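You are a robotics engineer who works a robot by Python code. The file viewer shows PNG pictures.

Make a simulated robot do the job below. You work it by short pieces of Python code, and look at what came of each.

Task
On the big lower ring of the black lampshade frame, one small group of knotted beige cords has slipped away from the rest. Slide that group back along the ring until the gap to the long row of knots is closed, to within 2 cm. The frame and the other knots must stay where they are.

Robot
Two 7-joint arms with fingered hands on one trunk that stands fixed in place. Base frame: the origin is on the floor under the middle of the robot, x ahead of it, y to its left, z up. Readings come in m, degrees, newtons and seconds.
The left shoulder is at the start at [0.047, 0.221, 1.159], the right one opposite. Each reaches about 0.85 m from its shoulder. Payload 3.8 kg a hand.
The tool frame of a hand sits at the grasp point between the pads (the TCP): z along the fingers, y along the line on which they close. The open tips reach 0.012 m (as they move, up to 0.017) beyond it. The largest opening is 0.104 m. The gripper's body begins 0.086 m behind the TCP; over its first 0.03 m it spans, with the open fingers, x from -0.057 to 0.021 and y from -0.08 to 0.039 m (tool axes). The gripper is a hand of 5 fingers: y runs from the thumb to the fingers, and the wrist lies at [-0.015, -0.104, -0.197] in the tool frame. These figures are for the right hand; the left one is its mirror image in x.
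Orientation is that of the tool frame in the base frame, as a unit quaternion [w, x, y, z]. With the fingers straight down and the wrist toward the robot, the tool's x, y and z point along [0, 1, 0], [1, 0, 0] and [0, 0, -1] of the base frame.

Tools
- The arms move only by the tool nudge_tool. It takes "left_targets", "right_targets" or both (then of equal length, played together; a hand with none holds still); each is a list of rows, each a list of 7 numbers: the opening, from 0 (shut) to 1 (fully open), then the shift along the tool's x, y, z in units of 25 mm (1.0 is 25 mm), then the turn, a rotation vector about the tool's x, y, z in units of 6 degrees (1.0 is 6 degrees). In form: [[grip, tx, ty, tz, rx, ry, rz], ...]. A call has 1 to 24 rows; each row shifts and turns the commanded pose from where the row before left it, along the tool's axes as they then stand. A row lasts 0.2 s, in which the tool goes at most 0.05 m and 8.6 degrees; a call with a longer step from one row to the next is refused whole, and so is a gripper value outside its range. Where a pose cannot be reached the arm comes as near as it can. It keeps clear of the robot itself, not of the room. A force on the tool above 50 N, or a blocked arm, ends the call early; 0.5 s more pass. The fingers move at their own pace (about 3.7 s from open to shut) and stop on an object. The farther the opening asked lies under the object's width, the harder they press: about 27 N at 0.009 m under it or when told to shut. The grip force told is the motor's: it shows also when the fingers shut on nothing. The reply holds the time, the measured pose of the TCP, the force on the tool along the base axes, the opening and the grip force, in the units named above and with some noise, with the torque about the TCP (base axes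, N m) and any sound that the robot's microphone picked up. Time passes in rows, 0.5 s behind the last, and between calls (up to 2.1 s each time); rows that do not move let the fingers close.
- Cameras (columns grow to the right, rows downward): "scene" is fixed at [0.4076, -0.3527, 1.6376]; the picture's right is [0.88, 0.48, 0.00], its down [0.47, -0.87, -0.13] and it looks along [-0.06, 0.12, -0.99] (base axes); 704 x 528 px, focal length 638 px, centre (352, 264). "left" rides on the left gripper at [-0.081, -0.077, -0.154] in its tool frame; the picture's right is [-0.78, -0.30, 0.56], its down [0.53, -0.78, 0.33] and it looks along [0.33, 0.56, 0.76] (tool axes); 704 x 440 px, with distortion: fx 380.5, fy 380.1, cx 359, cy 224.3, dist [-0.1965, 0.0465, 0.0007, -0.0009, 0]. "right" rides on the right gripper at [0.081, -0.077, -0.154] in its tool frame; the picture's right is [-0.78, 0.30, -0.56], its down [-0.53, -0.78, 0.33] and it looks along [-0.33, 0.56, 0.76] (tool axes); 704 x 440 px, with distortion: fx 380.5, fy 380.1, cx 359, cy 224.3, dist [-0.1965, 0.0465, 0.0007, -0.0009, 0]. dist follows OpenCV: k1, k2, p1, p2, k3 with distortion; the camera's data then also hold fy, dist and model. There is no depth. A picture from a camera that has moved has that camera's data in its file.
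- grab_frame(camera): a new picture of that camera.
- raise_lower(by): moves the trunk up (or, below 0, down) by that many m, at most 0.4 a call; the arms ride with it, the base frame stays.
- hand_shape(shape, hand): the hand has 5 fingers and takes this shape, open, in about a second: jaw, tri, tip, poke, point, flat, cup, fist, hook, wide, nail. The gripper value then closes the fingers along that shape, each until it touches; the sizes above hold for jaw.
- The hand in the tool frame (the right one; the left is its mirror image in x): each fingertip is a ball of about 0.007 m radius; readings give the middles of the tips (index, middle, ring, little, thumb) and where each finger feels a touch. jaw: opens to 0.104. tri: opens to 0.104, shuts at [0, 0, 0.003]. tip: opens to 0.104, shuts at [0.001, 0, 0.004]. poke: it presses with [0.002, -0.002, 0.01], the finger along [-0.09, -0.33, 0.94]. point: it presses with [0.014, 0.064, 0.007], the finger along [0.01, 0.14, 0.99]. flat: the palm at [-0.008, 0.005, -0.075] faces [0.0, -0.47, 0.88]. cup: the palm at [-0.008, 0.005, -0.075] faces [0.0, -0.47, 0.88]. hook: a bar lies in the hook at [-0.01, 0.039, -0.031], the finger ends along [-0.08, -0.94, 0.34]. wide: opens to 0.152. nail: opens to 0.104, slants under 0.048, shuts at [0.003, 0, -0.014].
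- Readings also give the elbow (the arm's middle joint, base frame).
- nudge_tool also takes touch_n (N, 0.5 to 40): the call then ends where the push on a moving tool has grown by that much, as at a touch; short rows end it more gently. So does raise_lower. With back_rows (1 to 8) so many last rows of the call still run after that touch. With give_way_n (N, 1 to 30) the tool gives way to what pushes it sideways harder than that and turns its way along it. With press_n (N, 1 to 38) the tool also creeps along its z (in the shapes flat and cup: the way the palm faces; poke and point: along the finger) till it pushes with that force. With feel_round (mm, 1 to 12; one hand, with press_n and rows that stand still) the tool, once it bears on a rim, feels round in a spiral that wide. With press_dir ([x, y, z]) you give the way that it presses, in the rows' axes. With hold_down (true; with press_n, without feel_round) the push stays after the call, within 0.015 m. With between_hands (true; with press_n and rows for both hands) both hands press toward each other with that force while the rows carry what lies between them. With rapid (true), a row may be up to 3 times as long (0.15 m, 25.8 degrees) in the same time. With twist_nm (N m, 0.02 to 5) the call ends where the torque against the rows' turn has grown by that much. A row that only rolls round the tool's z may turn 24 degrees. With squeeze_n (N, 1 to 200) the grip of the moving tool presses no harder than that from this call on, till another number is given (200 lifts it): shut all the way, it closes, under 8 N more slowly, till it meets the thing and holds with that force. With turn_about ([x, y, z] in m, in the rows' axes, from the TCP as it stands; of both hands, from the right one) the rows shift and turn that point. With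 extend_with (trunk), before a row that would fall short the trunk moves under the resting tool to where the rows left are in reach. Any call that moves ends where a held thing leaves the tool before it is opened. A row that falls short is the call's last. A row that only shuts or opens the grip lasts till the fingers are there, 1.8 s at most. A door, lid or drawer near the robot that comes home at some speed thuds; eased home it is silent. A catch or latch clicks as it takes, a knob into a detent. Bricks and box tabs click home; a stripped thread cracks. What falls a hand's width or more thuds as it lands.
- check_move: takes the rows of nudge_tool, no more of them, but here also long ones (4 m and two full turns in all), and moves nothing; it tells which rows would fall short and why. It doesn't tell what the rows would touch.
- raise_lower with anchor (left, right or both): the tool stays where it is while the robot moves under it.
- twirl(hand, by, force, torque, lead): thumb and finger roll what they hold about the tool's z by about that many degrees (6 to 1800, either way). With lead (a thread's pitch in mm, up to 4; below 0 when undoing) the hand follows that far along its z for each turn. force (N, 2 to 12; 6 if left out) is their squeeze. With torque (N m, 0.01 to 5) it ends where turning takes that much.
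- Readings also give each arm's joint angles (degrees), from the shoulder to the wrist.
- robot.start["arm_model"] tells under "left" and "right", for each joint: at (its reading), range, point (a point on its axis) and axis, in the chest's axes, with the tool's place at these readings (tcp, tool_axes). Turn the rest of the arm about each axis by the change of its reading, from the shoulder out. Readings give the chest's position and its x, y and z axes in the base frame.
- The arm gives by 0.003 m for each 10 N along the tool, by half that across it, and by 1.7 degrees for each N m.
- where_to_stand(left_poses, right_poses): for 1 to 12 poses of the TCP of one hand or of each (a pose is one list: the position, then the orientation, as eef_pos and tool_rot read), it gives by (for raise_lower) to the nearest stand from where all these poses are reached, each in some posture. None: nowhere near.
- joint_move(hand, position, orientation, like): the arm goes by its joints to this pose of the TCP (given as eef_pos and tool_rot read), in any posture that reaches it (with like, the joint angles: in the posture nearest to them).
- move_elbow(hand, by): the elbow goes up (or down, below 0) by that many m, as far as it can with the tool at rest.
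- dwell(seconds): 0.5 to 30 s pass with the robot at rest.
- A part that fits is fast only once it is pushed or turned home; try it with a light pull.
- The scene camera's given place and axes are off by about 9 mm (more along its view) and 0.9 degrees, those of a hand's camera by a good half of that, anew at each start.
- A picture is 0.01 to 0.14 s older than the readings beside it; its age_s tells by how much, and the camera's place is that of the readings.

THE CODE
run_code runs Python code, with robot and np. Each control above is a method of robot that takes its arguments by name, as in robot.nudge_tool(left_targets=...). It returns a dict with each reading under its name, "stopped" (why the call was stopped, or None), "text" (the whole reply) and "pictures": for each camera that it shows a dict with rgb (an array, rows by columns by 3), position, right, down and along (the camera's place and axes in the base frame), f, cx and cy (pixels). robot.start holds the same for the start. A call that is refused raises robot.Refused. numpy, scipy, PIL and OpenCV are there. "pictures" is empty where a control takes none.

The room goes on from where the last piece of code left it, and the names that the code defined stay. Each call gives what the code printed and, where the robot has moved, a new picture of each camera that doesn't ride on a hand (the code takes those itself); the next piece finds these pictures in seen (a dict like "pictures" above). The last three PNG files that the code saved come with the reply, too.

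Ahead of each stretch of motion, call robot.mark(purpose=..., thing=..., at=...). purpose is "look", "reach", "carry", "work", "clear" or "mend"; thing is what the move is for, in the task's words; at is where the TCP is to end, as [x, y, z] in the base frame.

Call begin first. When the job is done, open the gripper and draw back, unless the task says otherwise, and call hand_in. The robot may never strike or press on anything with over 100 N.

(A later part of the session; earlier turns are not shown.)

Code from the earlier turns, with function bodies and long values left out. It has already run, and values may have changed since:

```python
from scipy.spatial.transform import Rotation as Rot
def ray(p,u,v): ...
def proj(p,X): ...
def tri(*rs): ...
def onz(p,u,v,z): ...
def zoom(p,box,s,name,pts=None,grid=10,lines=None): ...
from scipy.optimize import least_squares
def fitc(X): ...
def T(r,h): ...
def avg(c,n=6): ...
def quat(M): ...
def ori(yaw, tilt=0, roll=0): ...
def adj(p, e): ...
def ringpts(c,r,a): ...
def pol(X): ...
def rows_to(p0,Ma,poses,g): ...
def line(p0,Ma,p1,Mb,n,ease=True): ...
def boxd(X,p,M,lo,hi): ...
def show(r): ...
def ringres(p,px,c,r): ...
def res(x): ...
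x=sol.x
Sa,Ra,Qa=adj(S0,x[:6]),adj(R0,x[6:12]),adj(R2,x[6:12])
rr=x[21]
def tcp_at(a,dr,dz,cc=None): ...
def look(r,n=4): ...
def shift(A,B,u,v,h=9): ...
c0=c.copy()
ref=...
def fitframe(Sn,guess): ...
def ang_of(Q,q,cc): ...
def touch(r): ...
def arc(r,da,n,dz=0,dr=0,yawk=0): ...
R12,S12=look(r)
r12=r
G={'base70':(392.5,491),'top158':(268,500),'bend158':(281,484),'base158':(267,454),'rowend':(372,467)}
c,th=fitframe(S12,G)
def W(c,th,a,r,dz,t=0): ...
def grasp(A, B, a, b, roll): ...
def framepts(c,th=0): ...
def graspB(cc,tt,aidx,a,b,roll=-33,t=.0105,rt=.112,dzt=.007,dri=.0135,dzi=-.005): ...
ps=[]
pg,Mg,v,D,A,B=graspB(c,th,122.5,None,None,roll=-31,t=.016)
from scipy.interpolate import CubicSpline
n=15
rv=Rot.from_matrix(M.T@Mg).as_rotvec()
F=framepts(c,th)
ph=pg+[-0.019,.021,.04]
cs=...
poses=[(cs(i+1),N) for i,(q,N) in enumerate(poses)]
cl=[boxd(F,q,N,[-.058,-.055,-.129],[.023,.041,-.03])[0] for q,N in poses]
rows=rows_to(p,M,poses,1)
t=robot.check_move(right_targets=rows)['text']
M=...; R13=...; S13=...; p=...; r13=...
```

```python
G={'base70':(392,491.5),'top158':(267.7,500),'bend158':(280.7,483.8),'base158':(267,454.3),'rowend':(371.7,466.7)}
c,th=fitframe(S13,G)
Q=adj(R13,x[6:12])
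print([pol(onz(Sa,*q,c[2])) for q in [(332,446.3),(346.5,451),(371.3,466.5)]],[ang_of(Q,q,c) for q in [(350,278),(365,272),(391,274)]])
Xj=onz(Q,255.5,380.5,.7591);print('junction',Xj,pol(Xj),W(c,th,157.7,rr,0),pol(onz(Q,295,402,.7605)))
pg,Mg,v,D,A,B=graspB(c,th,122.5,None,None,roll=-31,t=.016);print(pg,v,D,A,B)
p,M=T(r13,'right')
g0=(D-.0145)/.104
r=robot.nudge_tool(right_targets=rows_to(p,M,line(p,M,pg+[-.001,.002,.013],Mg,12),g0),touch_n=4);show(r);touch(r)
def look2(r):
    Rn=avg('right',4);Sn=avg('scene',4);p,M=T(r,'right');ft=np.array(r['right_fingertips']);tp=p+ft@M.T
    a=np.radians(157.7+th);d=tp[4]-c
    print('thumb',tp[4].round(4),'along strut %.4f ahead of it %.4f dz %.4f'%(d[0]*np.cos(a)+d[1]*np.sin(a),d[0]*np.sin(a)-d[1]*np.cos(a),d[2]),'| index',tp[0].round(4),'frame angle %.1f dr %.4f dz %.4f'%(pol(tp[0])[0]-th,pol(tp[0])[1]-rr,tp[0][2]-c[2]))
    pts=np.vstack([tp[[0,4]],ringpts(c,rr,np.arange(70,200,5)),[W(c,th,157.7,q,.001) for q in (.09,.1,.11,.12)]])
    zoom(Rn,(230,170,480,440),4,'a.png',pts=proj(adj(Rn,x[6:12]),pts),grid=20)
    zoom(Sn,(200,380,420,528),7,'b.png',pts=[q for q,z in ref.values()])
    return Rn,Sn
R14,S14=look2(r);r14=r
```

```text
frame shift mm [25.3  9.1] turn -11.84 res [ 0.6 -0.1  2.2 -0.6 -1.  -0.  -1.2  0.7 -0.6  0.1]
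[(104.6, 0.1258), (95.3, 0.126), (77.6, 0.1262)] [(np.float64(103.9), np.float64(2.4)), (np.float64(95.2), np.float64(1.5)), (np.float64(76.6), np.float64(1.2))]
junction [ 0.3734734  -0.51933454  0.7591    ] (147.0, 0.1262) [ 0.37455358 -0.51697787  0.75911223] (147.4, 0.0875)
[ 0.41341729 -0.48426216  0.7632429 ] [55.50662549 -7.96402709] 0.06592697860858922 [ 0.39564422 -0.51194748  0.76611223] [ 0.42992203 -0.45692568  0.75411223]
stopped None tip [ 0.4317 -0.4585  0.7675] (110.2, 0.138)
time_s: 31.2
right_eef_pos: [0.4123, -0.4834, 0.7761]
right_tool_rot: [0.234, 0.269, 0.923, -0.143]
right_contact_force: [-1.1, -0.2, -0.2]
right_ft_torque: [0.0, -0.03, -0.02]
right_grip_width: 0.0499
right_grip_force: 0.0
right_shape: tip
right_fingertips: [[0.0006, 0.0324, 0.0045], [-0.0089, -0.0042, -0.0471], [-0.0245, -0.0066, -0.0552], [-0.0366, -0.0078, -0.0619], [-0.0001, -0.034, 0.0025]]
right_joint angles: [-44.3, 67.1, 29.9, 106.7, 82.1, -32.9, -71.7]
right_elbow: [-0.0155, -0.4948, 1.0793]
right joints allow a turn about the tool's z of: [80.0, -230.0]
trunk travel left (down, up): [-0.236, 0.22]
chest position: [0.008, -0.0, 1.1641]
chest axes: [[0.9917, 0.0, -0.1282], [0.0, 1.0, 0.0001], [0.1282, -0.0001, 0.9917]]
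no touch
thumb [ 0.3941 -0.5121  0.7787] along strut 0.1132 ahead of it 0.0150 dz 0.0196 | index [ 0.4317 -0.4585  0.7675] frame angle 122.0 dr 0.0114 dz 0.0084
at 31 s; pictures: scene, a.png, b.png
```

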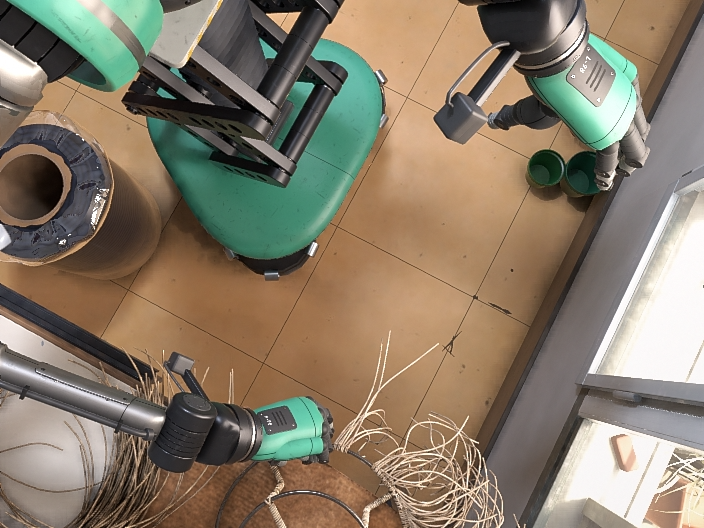

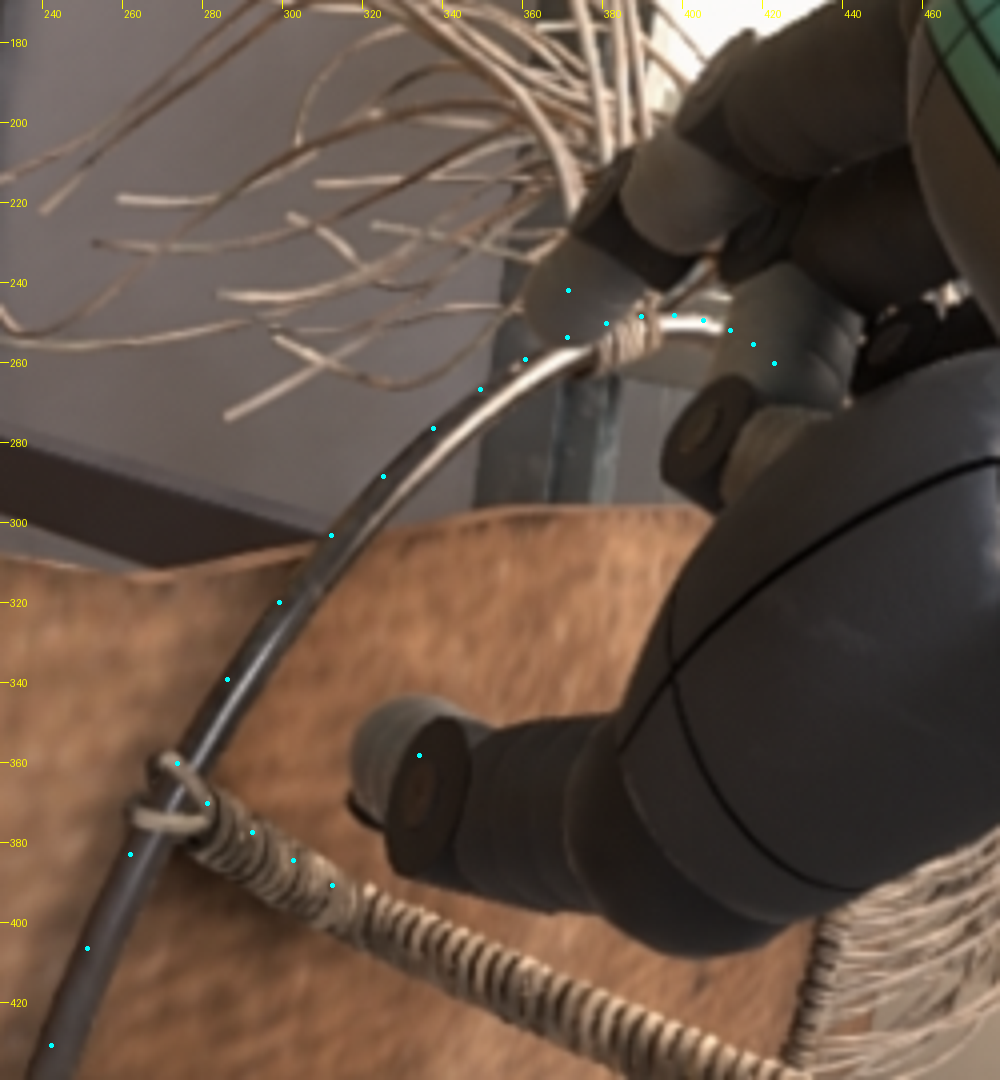

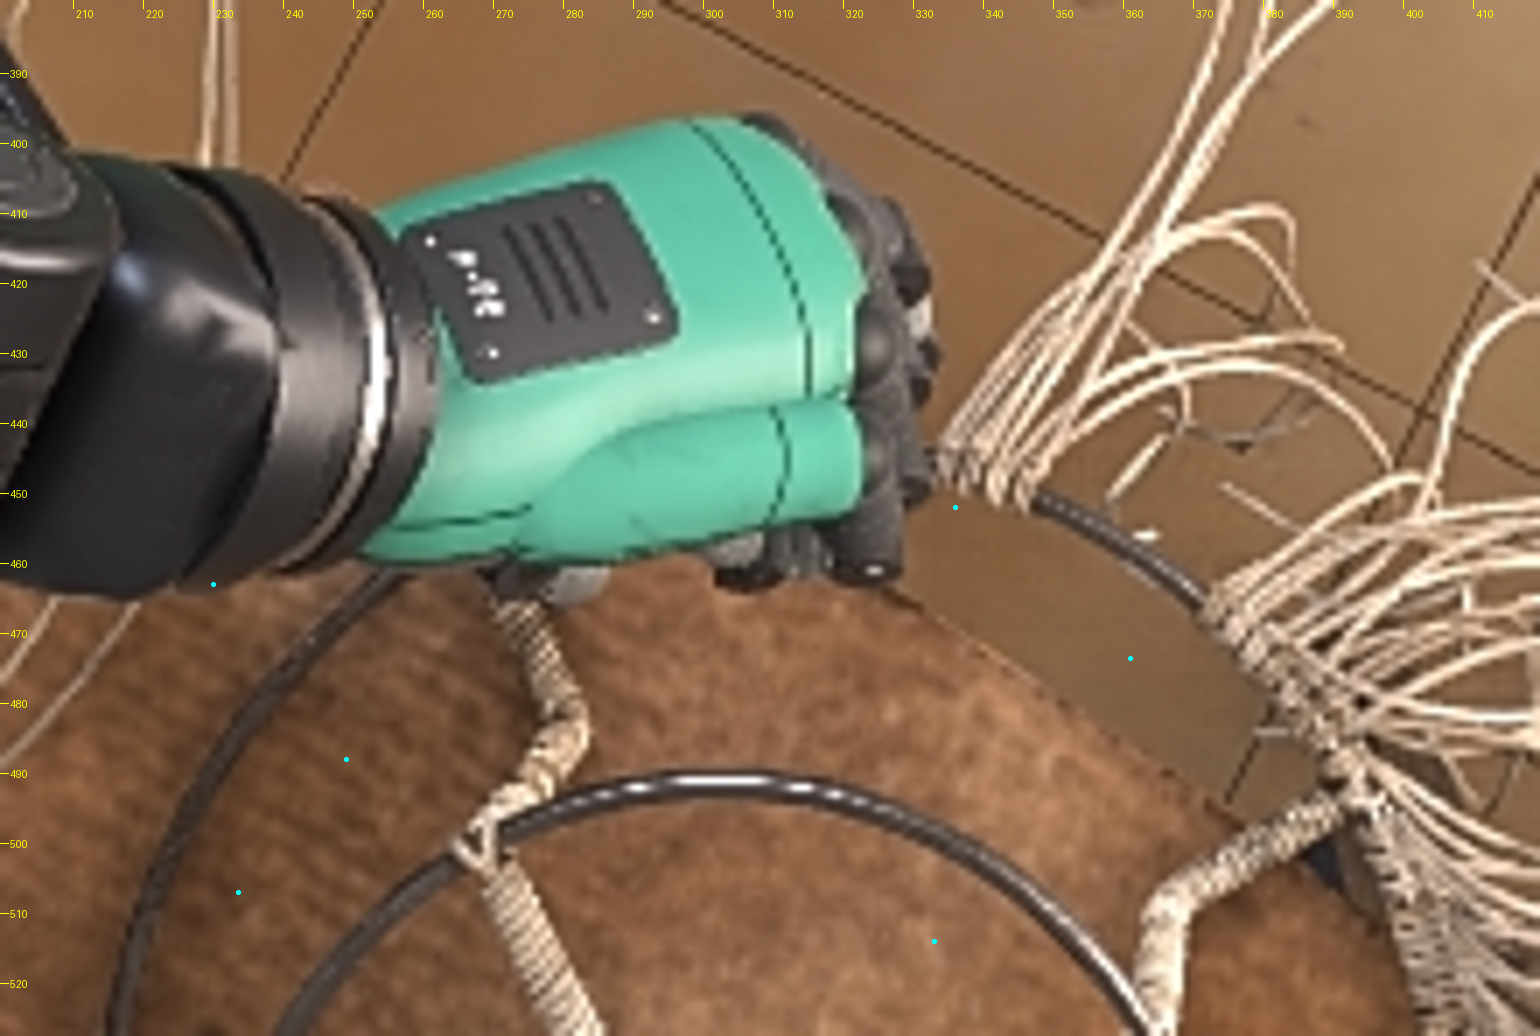

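```python
ft=np.array(r14['right_fingertips']);p,M=T(r14,'right')
pg,Mg,v,D,A,B=graspB(c,th,123.5,ft[4],ft[0],roll=-31,t=.0135,rt=.1115,dzt=.0062,dri=.0125,dzi=-.005);print(pg-p,v,D)
r=robot.nudge_tool(right_targets=rows_to(p,M,line(p,M,pg,Mg,6),g0),touch_n=3);show(r);touch(r)
R15,S15=look2(r);r15=r
for n_,q in G.items():print(n_,shift(S14,S15,*q))
```

```text
[-0.00153913 -0.0009685  -0.01345812] [59.39773236 -8.01608026] 0.06576362742592941
stopped None tip [ 0.4286 -0.4588  0.7525] (111.5, 0.1389)
time_s: 32.9
right_eef_pos: [0.411, -0.485, 0.7612]
right_tool_rot: [0.24, 0.235, 0.932, -0.136]
right_contact_force: [-0.4, -0.3, -0.8]
right_ft_torque: [-0.02, 0.02, 0.0]
right_grip_width: 0.0499
right_grip_force: 0.0
right_shape: tip
right_fingertips: [[0.0006, 0.0324, 0.0045], [-0.0089, -0.0042, -0.0471], [-0.0245, -0.0066, -0.0552], [-0.0366, -0.0078, -0.0619], [-0.0001, -0.034, 0.0025]]
right_joint angles: [-42.0, 67.4, 26.6, 103.6, 89.4, -32.8, -82.6]
right_elbow: [-0.0116, -0.4949, 1.076]
right joints allow a turn about the tool's z of: [80.0, -240.0]
trunk travel left (down, up): [-0.236, 0.22]
chest position: [0.0079, -0.0, 1.1641]
chest axes: [[0.9918, 0.0, -0.1282], [0.0, 1.0, 0.0002], [0.1282, -0.0002, 0.9918]]
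no touch
thumb [ 0.3949 -0.5149  0.7639] along strut 0.1109 ahead of it 0.0131 dz 0.0048 | index [ 0.4286 -0.4588  0.7525] frame angle 123.3 dr 0.0123 dz -0.0066
base70 [-0.01 -0.01]
top158 [-0.01 -0.07]
bend158 [-0.01 -0.1 ]
base158 [-1.07  0.96]
rowend [0.01 0.  ]
at 33 s; pictures: scene, a.png, b.png
```

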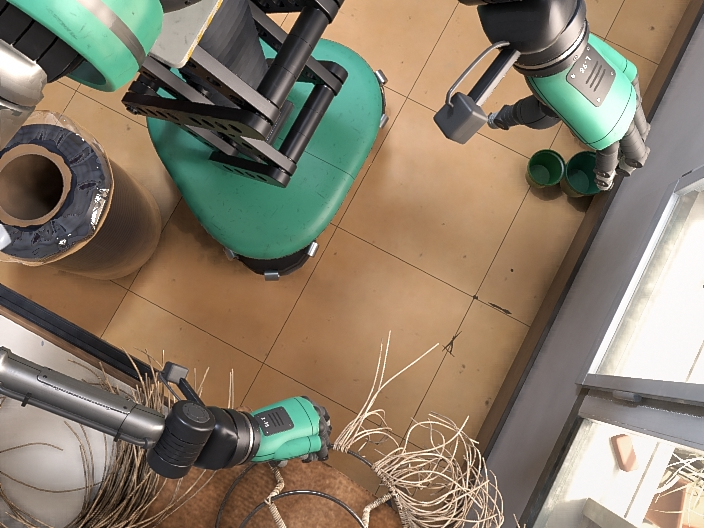

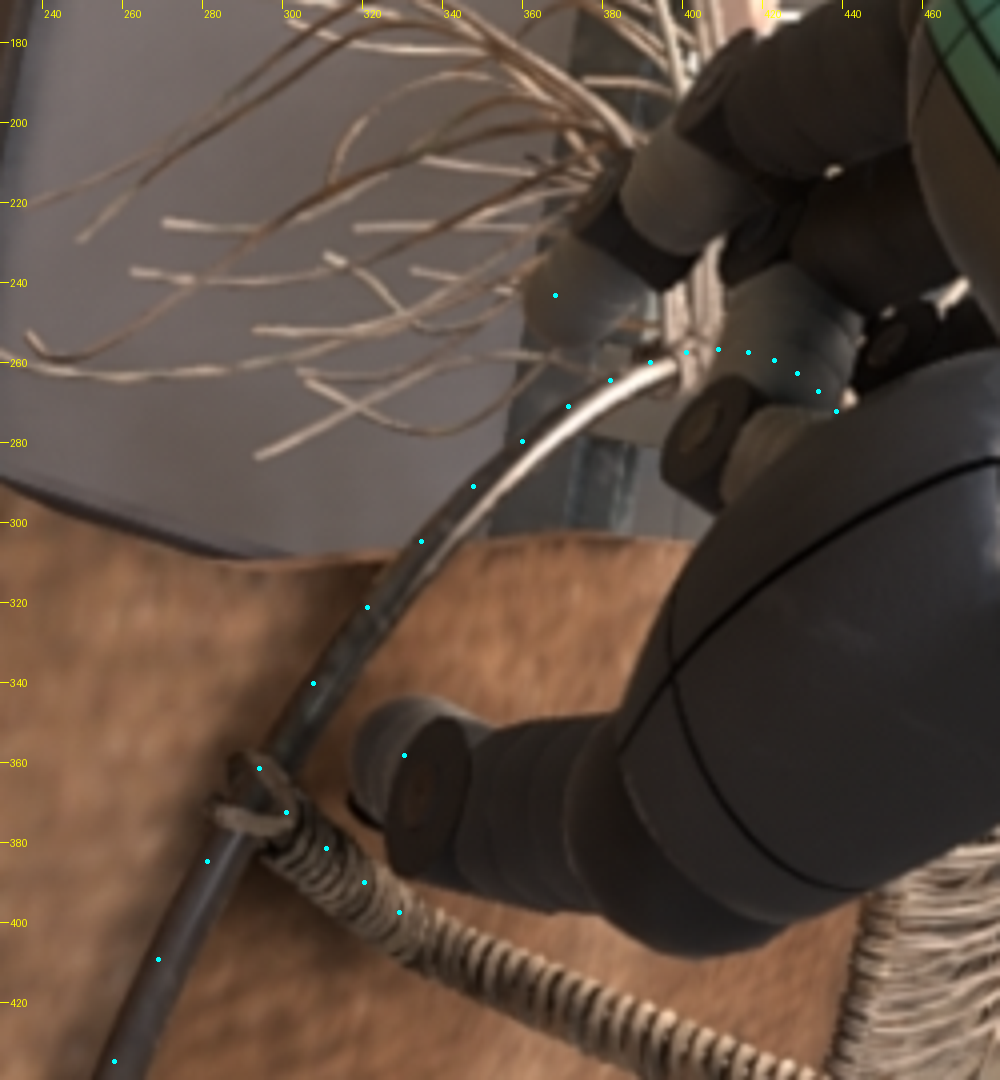

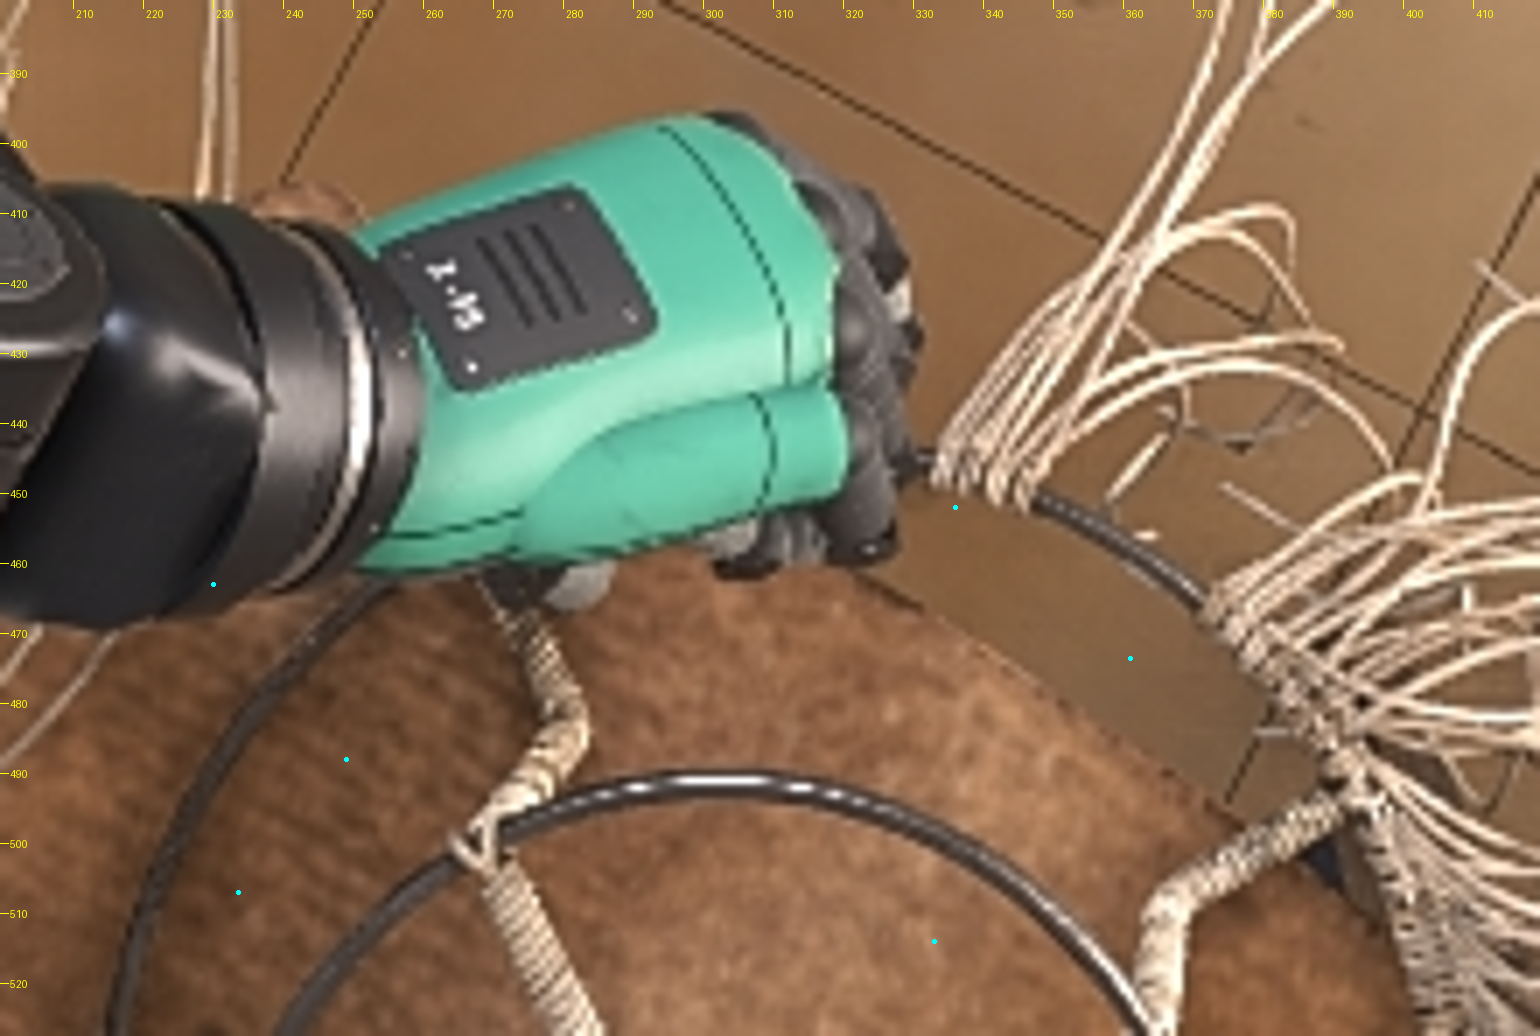

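```python
def tipsw(w):return np.array([0,-(.034+(w-.05)/2),.0025]),np.array([.0006,.0324+(w-.05)/2,.0044])
def poseB(cc,tt,ai,**k):
    D=graspB(cc,tt,ai,None,None,**k)[3];w=D-.0164;a,b=tipsw(w)
    pg,Mg=graspB(cc,tt,ai,a,b,**k)[:2];return pg,Mg,w
n=8;poses=[];gs=[]
for i in range(1,n+1):
    s=i/n;pg,Mg,w=poseB(c,th,123.3-13.3*s,roll=-31,t=.0131-.004*min(1,s*2.7),rt=.111,dzt=.005,dri=.012,dzi=-.006)
    poses.append((pg,Mg));gs.append(w/.104)
print(np.round(np.array(gs)*104,1))
p,M=T(r15,'right');rows=rows_to(p,M,poses,gs);print(robot.check_move(right_targets=rows)['text'])
robot.mark(purpose='work',thing='small group of knotted beige cords',at=[float(v) for v in poseB(c,th,101,roll=-31,t=.009,rt=.111,dzt=.005,dri=.012,dzi=-.006)[0]])
r=robot.nudge_tool(right_targets=rows,touch_n=8);show(r);touch(r)
R16,S16=look2(r);r16=r
for n_,q in G.items():print(n_,shift(S15,S16,*q))
```

```text
[54.3 58.8 63.3 66.5 69.7 72.9 76.1 79.3]
every row is in reach
right fingertips at the last pose, as now bent (base frame): [[0.449, -0.461, 0.757], [0.414, -0.471, 0.808], [0.42, -0.478, 0.824], [0.424, -0.482, 0.835], [0.403, -0.508, 0.764]]
stopped None tip [ 0.4613 -0.4503  0.7546] (97.5, 0.1389)
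time_s: 35.0
right_eef_pos: [0.4267, -0.4828, 0.7629]
right_tool_rot: [0.23, 0.351, 0.896, -0.145]
right_contact_force: [0.2, -0.3, -1.0]
right_ft_torque: [-0.05, 0.03, -0.01]
right_grip_width: 0.082
right_grip_force: 0.2
right_shape: tip
right_fingertips: [[0.0001, 0.048, 0.0041], [-0.0089, -0.0042, -0.0471], [-0.0245, -0.0066, -0.0552], [-0.0366, -0.0078, -0.0619], [0.0002, -0.048, 0.0029]]
right_touch: [-, -, -, -, [0.0046, -0.0556, 0.0066]]
right_joint angles: [-39.0, 68.9, 21.8, 106.1, 67.3, -27.3, -49.6]
right_elbow: [-0.0024, -0.5004, 1.0746]
right joints allow a turn about the tool's z of: [70.0, -230.0]
trunk travel left (down, up): [-0.236, 0.22]
chest position: [0.0073, 0.0005, 1.1641]
chest axes: [[0.9918, 0.0001, -0.1278], [-0.0001, 1.0, 0.0002], [0.1278, -0.0002, 0.9918]]
touch [ 0.3871 -0.5226  0.7604] (144.6, 0.1132) 0.0013
thumb [ 0.3941 -0.5181  0.765 ] along strut 0.1099 ahead of it 0.0101 dz 0.0059 | index [ 0.4613 -0.4503  0.7546] frame angle 109.3 dr 0.0123 dz -0.0045
base70 [-0.41 -0.04]
top158 [-0.72  1.35]
bend158 [-0.06  0.49]
base158 [12.64 -1.05]
rowend [-0.74  0.45]
at 35 s; pictures: scene, a.png, b.png
```

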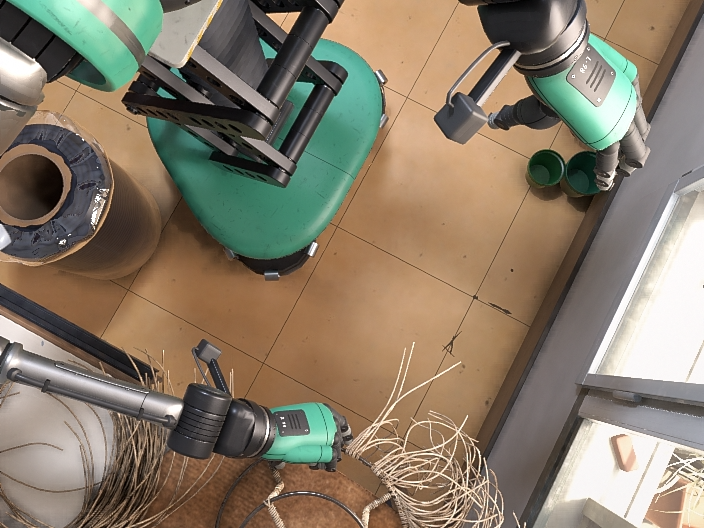

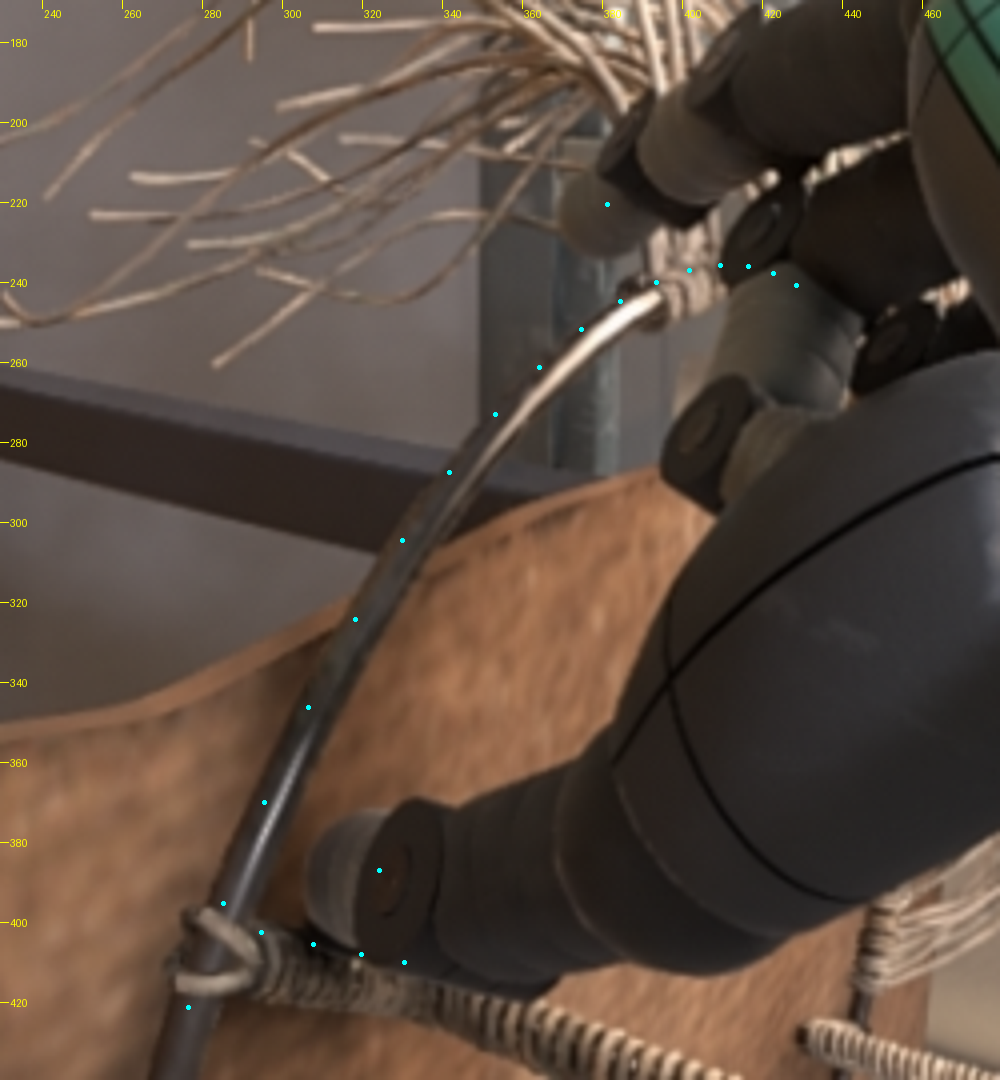

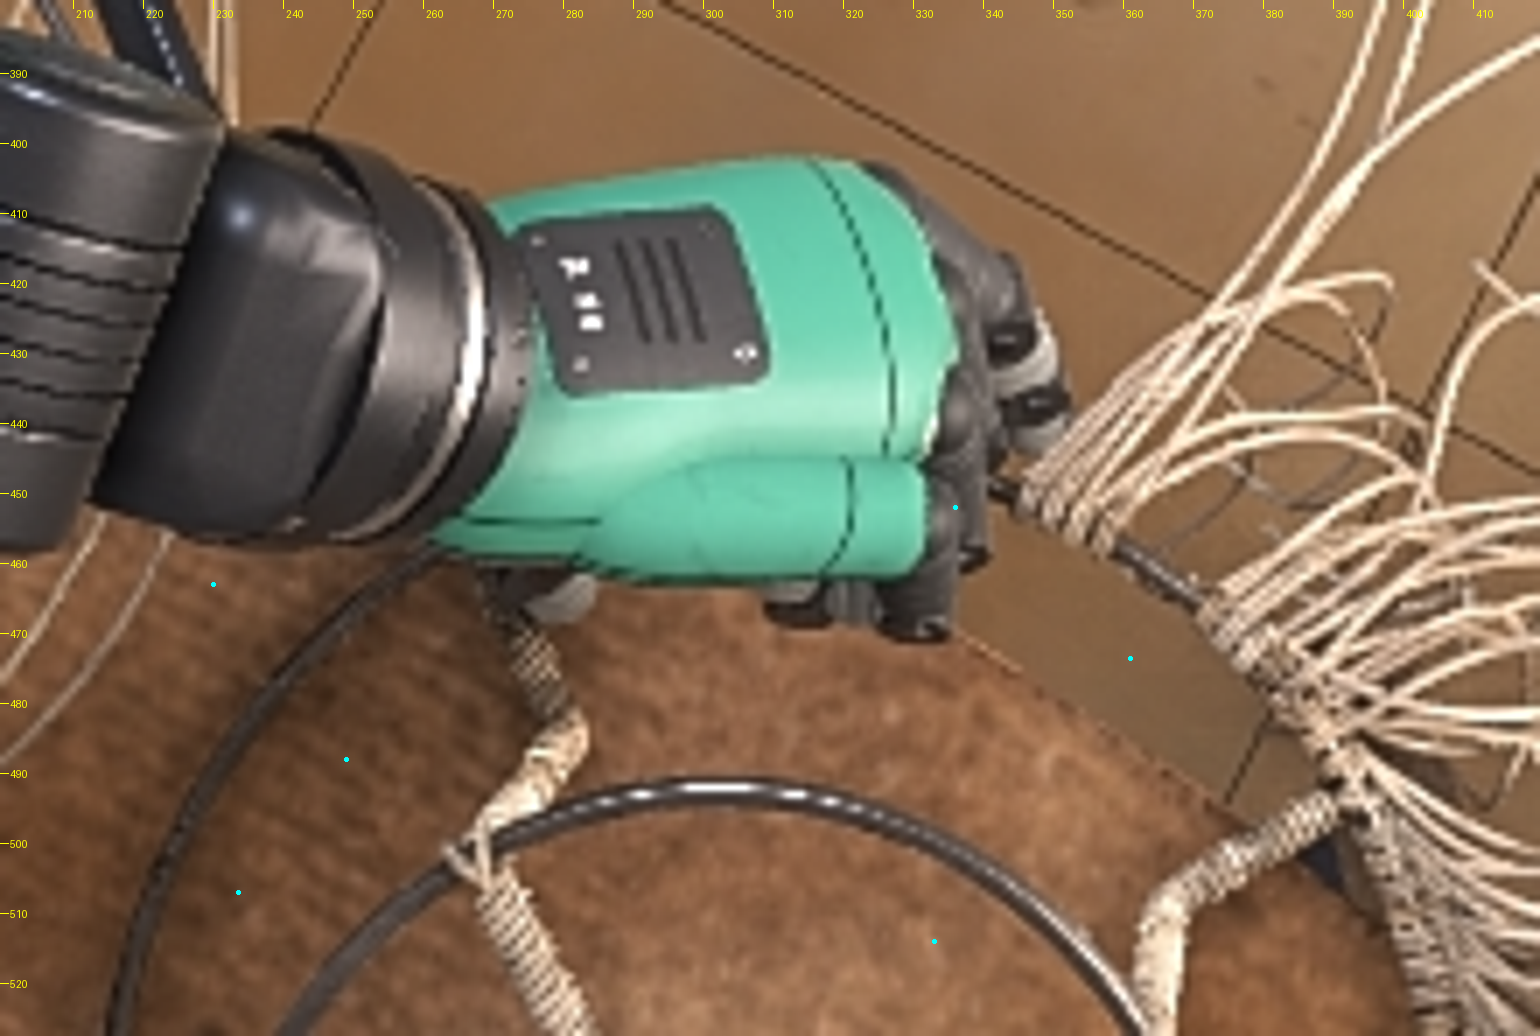

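```python
print([pol(onz(Sa,*q,c[2])) for q in [(345,450),(358.3,457.5),(371,466.5)]])
n=5;poses=[];gs=[]
for i in range(1,n+1):
    s=i/n;pg,Mg,w=poseB(c,th,109.3-8.7*s,roll=-31,t=.0098,rt=.110,dzt=.0057,dri=.0118,dzi=-.005)
    poses.append((pg,Mg));gs.append(min(1,w/.104))
print(np.round(np.array(gs)*104,1))
p,M=T(r16,'right');rows=rows_to(p,M,poses,gs);print(robot.check_move(right_targets=rows)['text'])
r=robot.nudge_tool(right_targets=rows,touch_n=8);show(r);touch(r)
R17,S17=look2(r);r17=r
for n_,q in G.items():print(n_,shift(S15,S17,*q))
```

```text
[(96.3, 0.1264), (87.1, 0.1255), (77.7, 0.1259)]
[83.  86.3 89.6 92.8 96.1]
every row is in reach
right fingertips at the last pose, as now bent (base frame): [[0.476, -0.454, 0.756], [0.426, -0.469, 0.808], [0.431, -0.478, 0.823], [0.434, -0.482, 0.835], [0.4, -0.512, 0.764]]
stopped None tip [ 0.4794 -0.4489  0.7532] (90.0, 0.1391)
time_s: 36.9
right_eef_pos: [0.4364, -0.4815, 0.7621]
right_tool_rot: [0.223, 0.412, 0.871, -0.15]
right_contact_force: [-1.1, 0.7, -0.9]
right_ft_torque: [-0.11, 0.12, 0.05]
right_grip_width: 0.0928
right_grip_force: 0.1
right_shape: tip
right_fingertips: [[0.0016, 0.0545, 0.0045], [-0.0089, -0.0042, -0.0471], [-0.0245, -0.0066, -0.0552], [-0.0366, -0.0078, -0.0619], [0.0008, -0.0601, 0.0006]]
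right_touch: [-, -, -, -, [-0.001, -0.0662, 0.0066]]
right_joint angles: [-30.2, 65.3, 15.7, 106.5, 53.1, -31.2, -34.0]
right_elbow: [-0.0015, -0.4895, 1.0516]
right joints allow a turn about the tool's z of: [70.0, -170.0]
trunk travel left (down, up): [-0.236, 0.22]
chest position: [0.0071, 0.0005, 1.1641]
chest axes: [[0.9918, 0.0, -0.1277], [0.0, 1.0, 0.0002], [0.1277, -0.0002, 0.9918]]
touch [ 0.3868 -0.5258  0.7621] (146.1, 0.1115) 0.003
thumb [ 0.389  -0.5183  0.7658] along strut 0.1140 ahead of it 0.0070 dz 0.0067 | index [ 0.4794 -0.4489  0.7532] frame angle 101.8 dr 0.0125 dz -0.0059
base70 [-1.71 -0.6 ]
top158 [-2.61  2.72]
bend158 [-1.91  1.86]
base158 [  8.94 -24.2 ]
rowend [-14.77 -11.19]
at 37 s; pictures: scene, a.png, b.png
```

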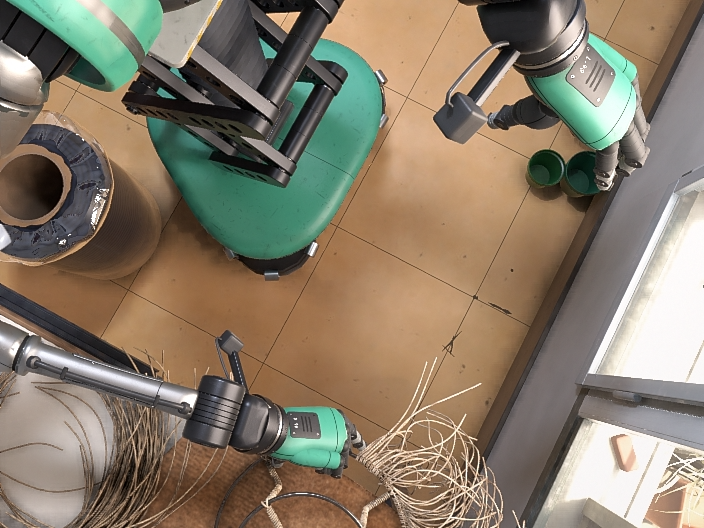

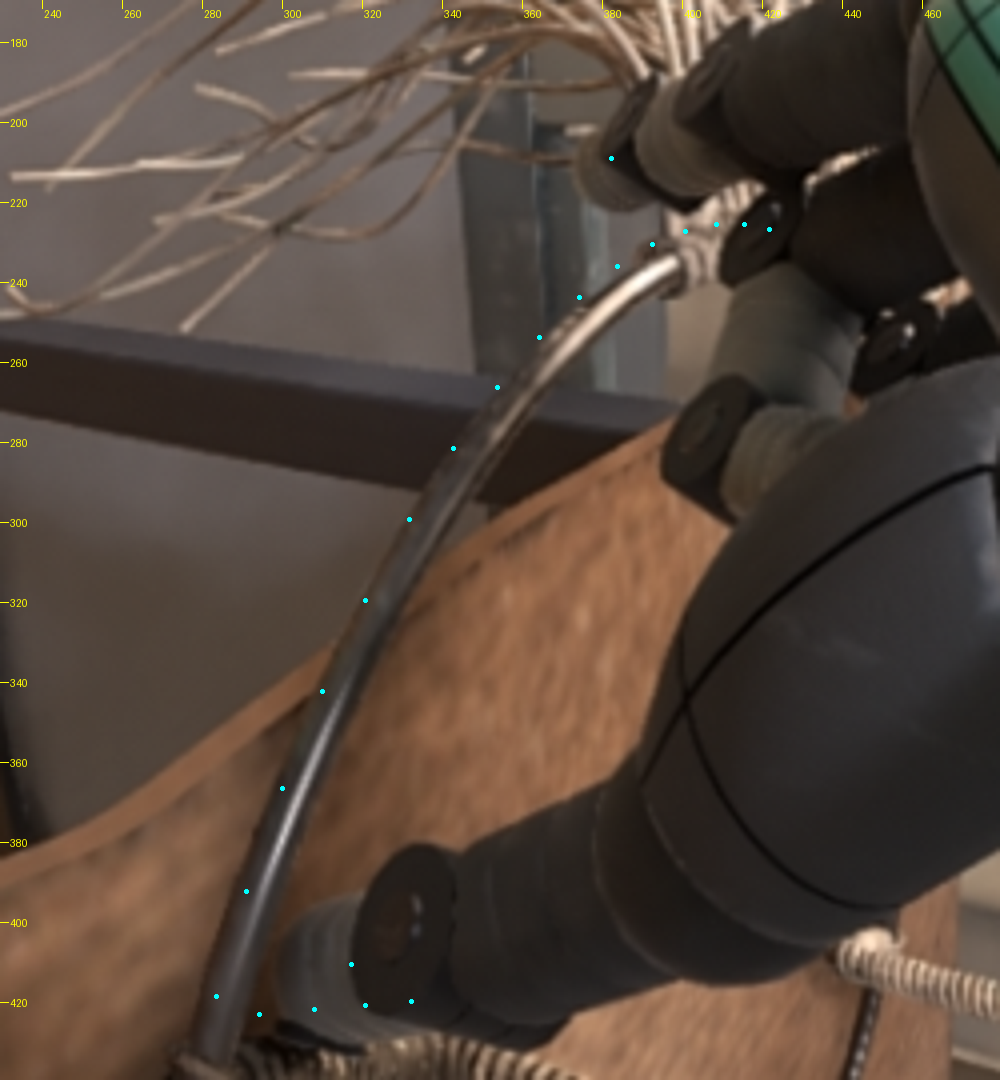

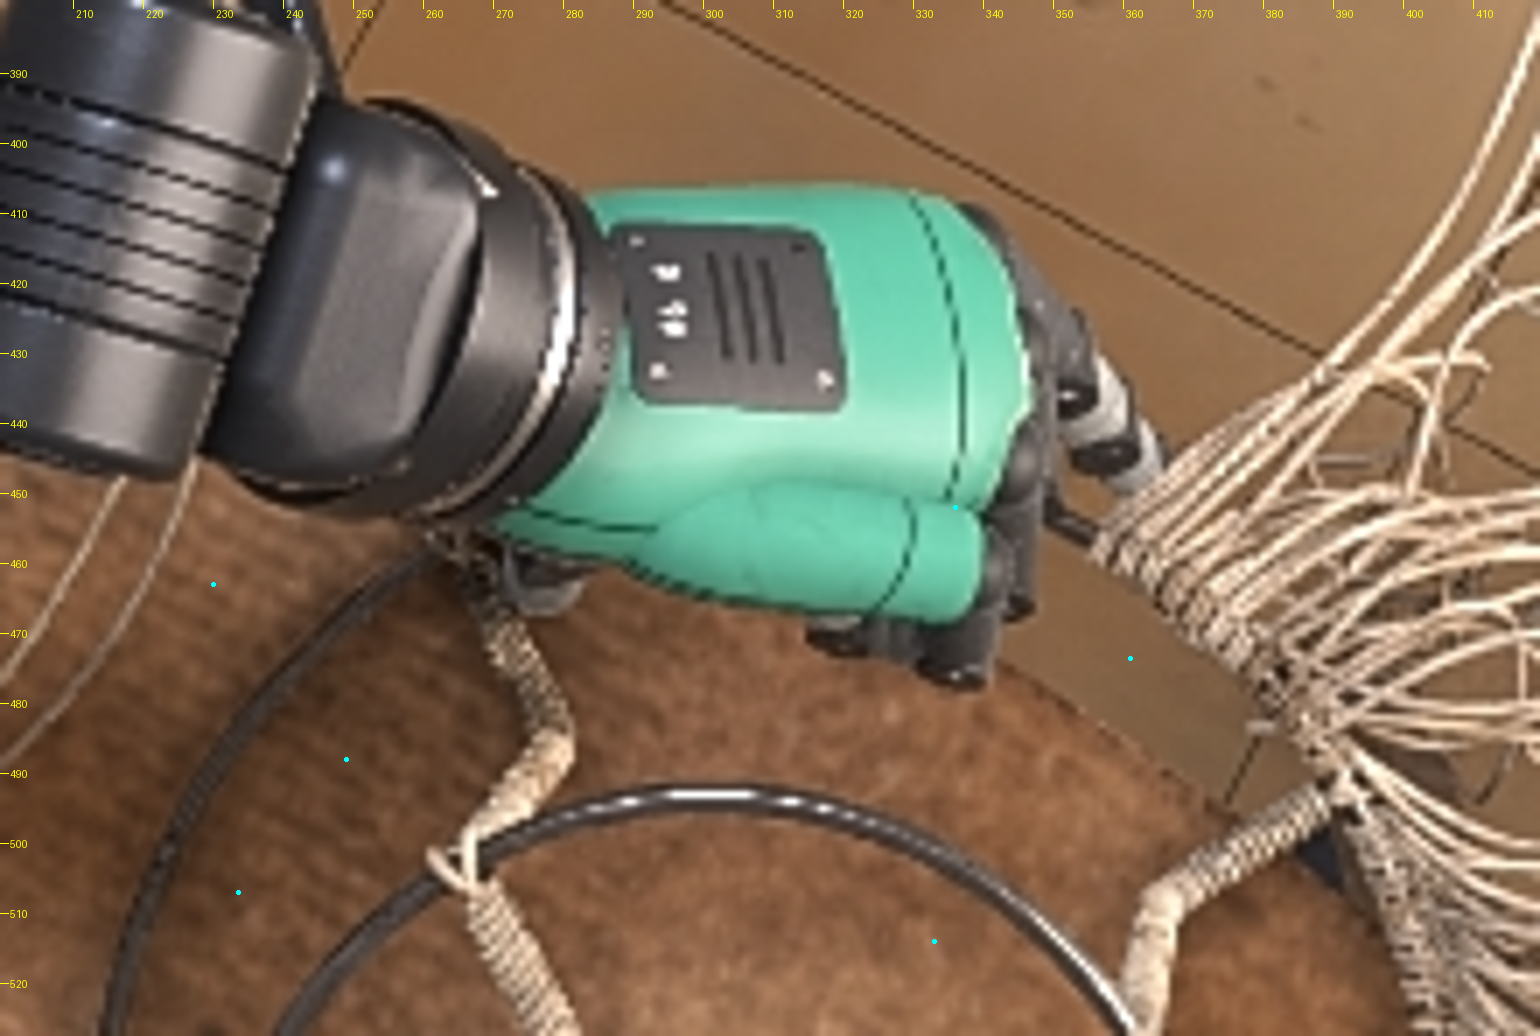

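```python
G={'base70':(390.3,490.9),'top158':(265.1,502.7),'bend158':(278.8,485.7)}
c,th=fitframe(S17,G)
print('group rear (frame angle)',pol(onz(Sa,356,456.5,c[2]))[0]-th)
p,M=T(r17,'right');ft=np.array(r17['right_fingertips']);d=p+M@ft[4]-c;a=np.radians(157.7+th)
rt_,t_=d[0]*np.cos(a)+d[1]*np.sin(a),d[0]*np.sin(a)-d[1]*np.cos(a);print(rt_,t_,pol(p+M@ft[0])[0]-th,pol(p+M@ft[0])[1]-rr)
c17,th17=c.copy(),th
w1=.087;a1,b1=tipsw(w1);a1=a1+[0,-.001,0]
n=9;poses=[]
for i in range(1,n+1):
    s=.8*i/n;cc=c17+(c0-c17)*s;tt=th17*(1-s)
    N=Rot.from_euler('z',tt-th17+2.5*min(1,i/3),degrees=True).as_matrix()@M
    aa=ft[4]+(a1-ft[4])*min(1,i/2)
    poses.append((W(cc,tt,157.7,rt_,d[2]-.0007,t_)-N@aa,N))
rows=rows_to(p,M,poses,w1/.104);print(robot.check_move(right_targets=rows)['text'])
robot.mark(purpose='mend',thing='black lampshade frame',at=[float(v) for v in W(c0,0,157.7,rt_,d[2],t_)-poses[-1][1]@a1])
r=robot.nudge_tool(right_targets=rows,touch_n=7)
c,th=cc,tt
show(r);touch(r)
R18,S18=look2(r);r18=r
zoom(S18,(190,380,410,528),7,'b.png',pts=[q for q,z in ref.values()])
```

```text
frame shift mm [25.   6.9] turn -10.3 res [-0.4 -0.2  1.8 -0.7 -1.4  0.9]
group rear (frame angle) 98.80069249817785
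0.11467261565360692 0.012194404585120097 100.10069249817785 0.014767161406912505
every row is in reach
right fingertips at the last pose, as now bent (base frame): [[0.432, -0.455, 0.757], [0.381, -0.486, 0.809], [0.387, -0.494, 0.824], [0.392, -0.498, 0.836], [0.357, -0.54, 0.767]]
stopped None tip [ 0.4306 -0.4607  0.755 ] (101.9, 0.138)
time_s: 39.8
right_eef_pos: [0.395, -0.4969, 0.7628]
right_tool_rot: [0.237, 0.33, 0.905, -0.125]
right_contact_force: [1.2, -0.6, -0.2]
right_ft_torque: [-0.01, 0.02, 0.07]
right_grip_width: 0.0878
right_grip_force: 0.0
right_shape: tip
right_fingertips: [[-0.0004, 0.0511, 0.0052], [-0.0089, -0.0042, -0.0471], [-0.0245, -0.0066, -0.0552], [-0.0372, -0.0076, -0.0622], [-0.0001, -0.0561, 0.0027]]
right_touch: [-, -, -, -, [0.0047, -0.059, 0.0066]]
right_joint angles: [-46.2, 61.7, 31.0, 106.6, 81.5, -29.2, -70.3]
right_elbow: [-0.0387, -0.4842, 1.065]
right joints allow a turn about the tool's z of: [70.0, -250.0]
trunk travel left (down, up): [-0.236, 0.22]
chest position: [0.0071, 0.0006, 1.1643]
chest axes: [[0.9918, 0.0001, -0.1276], [-0.0001, 1.0, 0.0001], [0.1276, -0.0001, 0.9918]]
touch [ 0.3554 -0.5412  0.7589] (152.2, 0.1172) -0.0002
thumb [ 0.3592 -0.5401  0.7645] along strut 0.1140 ahead of it 0.0095 dz 0.0053 | index [ 0.4306 -0.4607  0.755 ] frame angle 104.0 dr 0.0114 dz -0.0041
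at 40 s; pictures: scene, a.png, b.png
```

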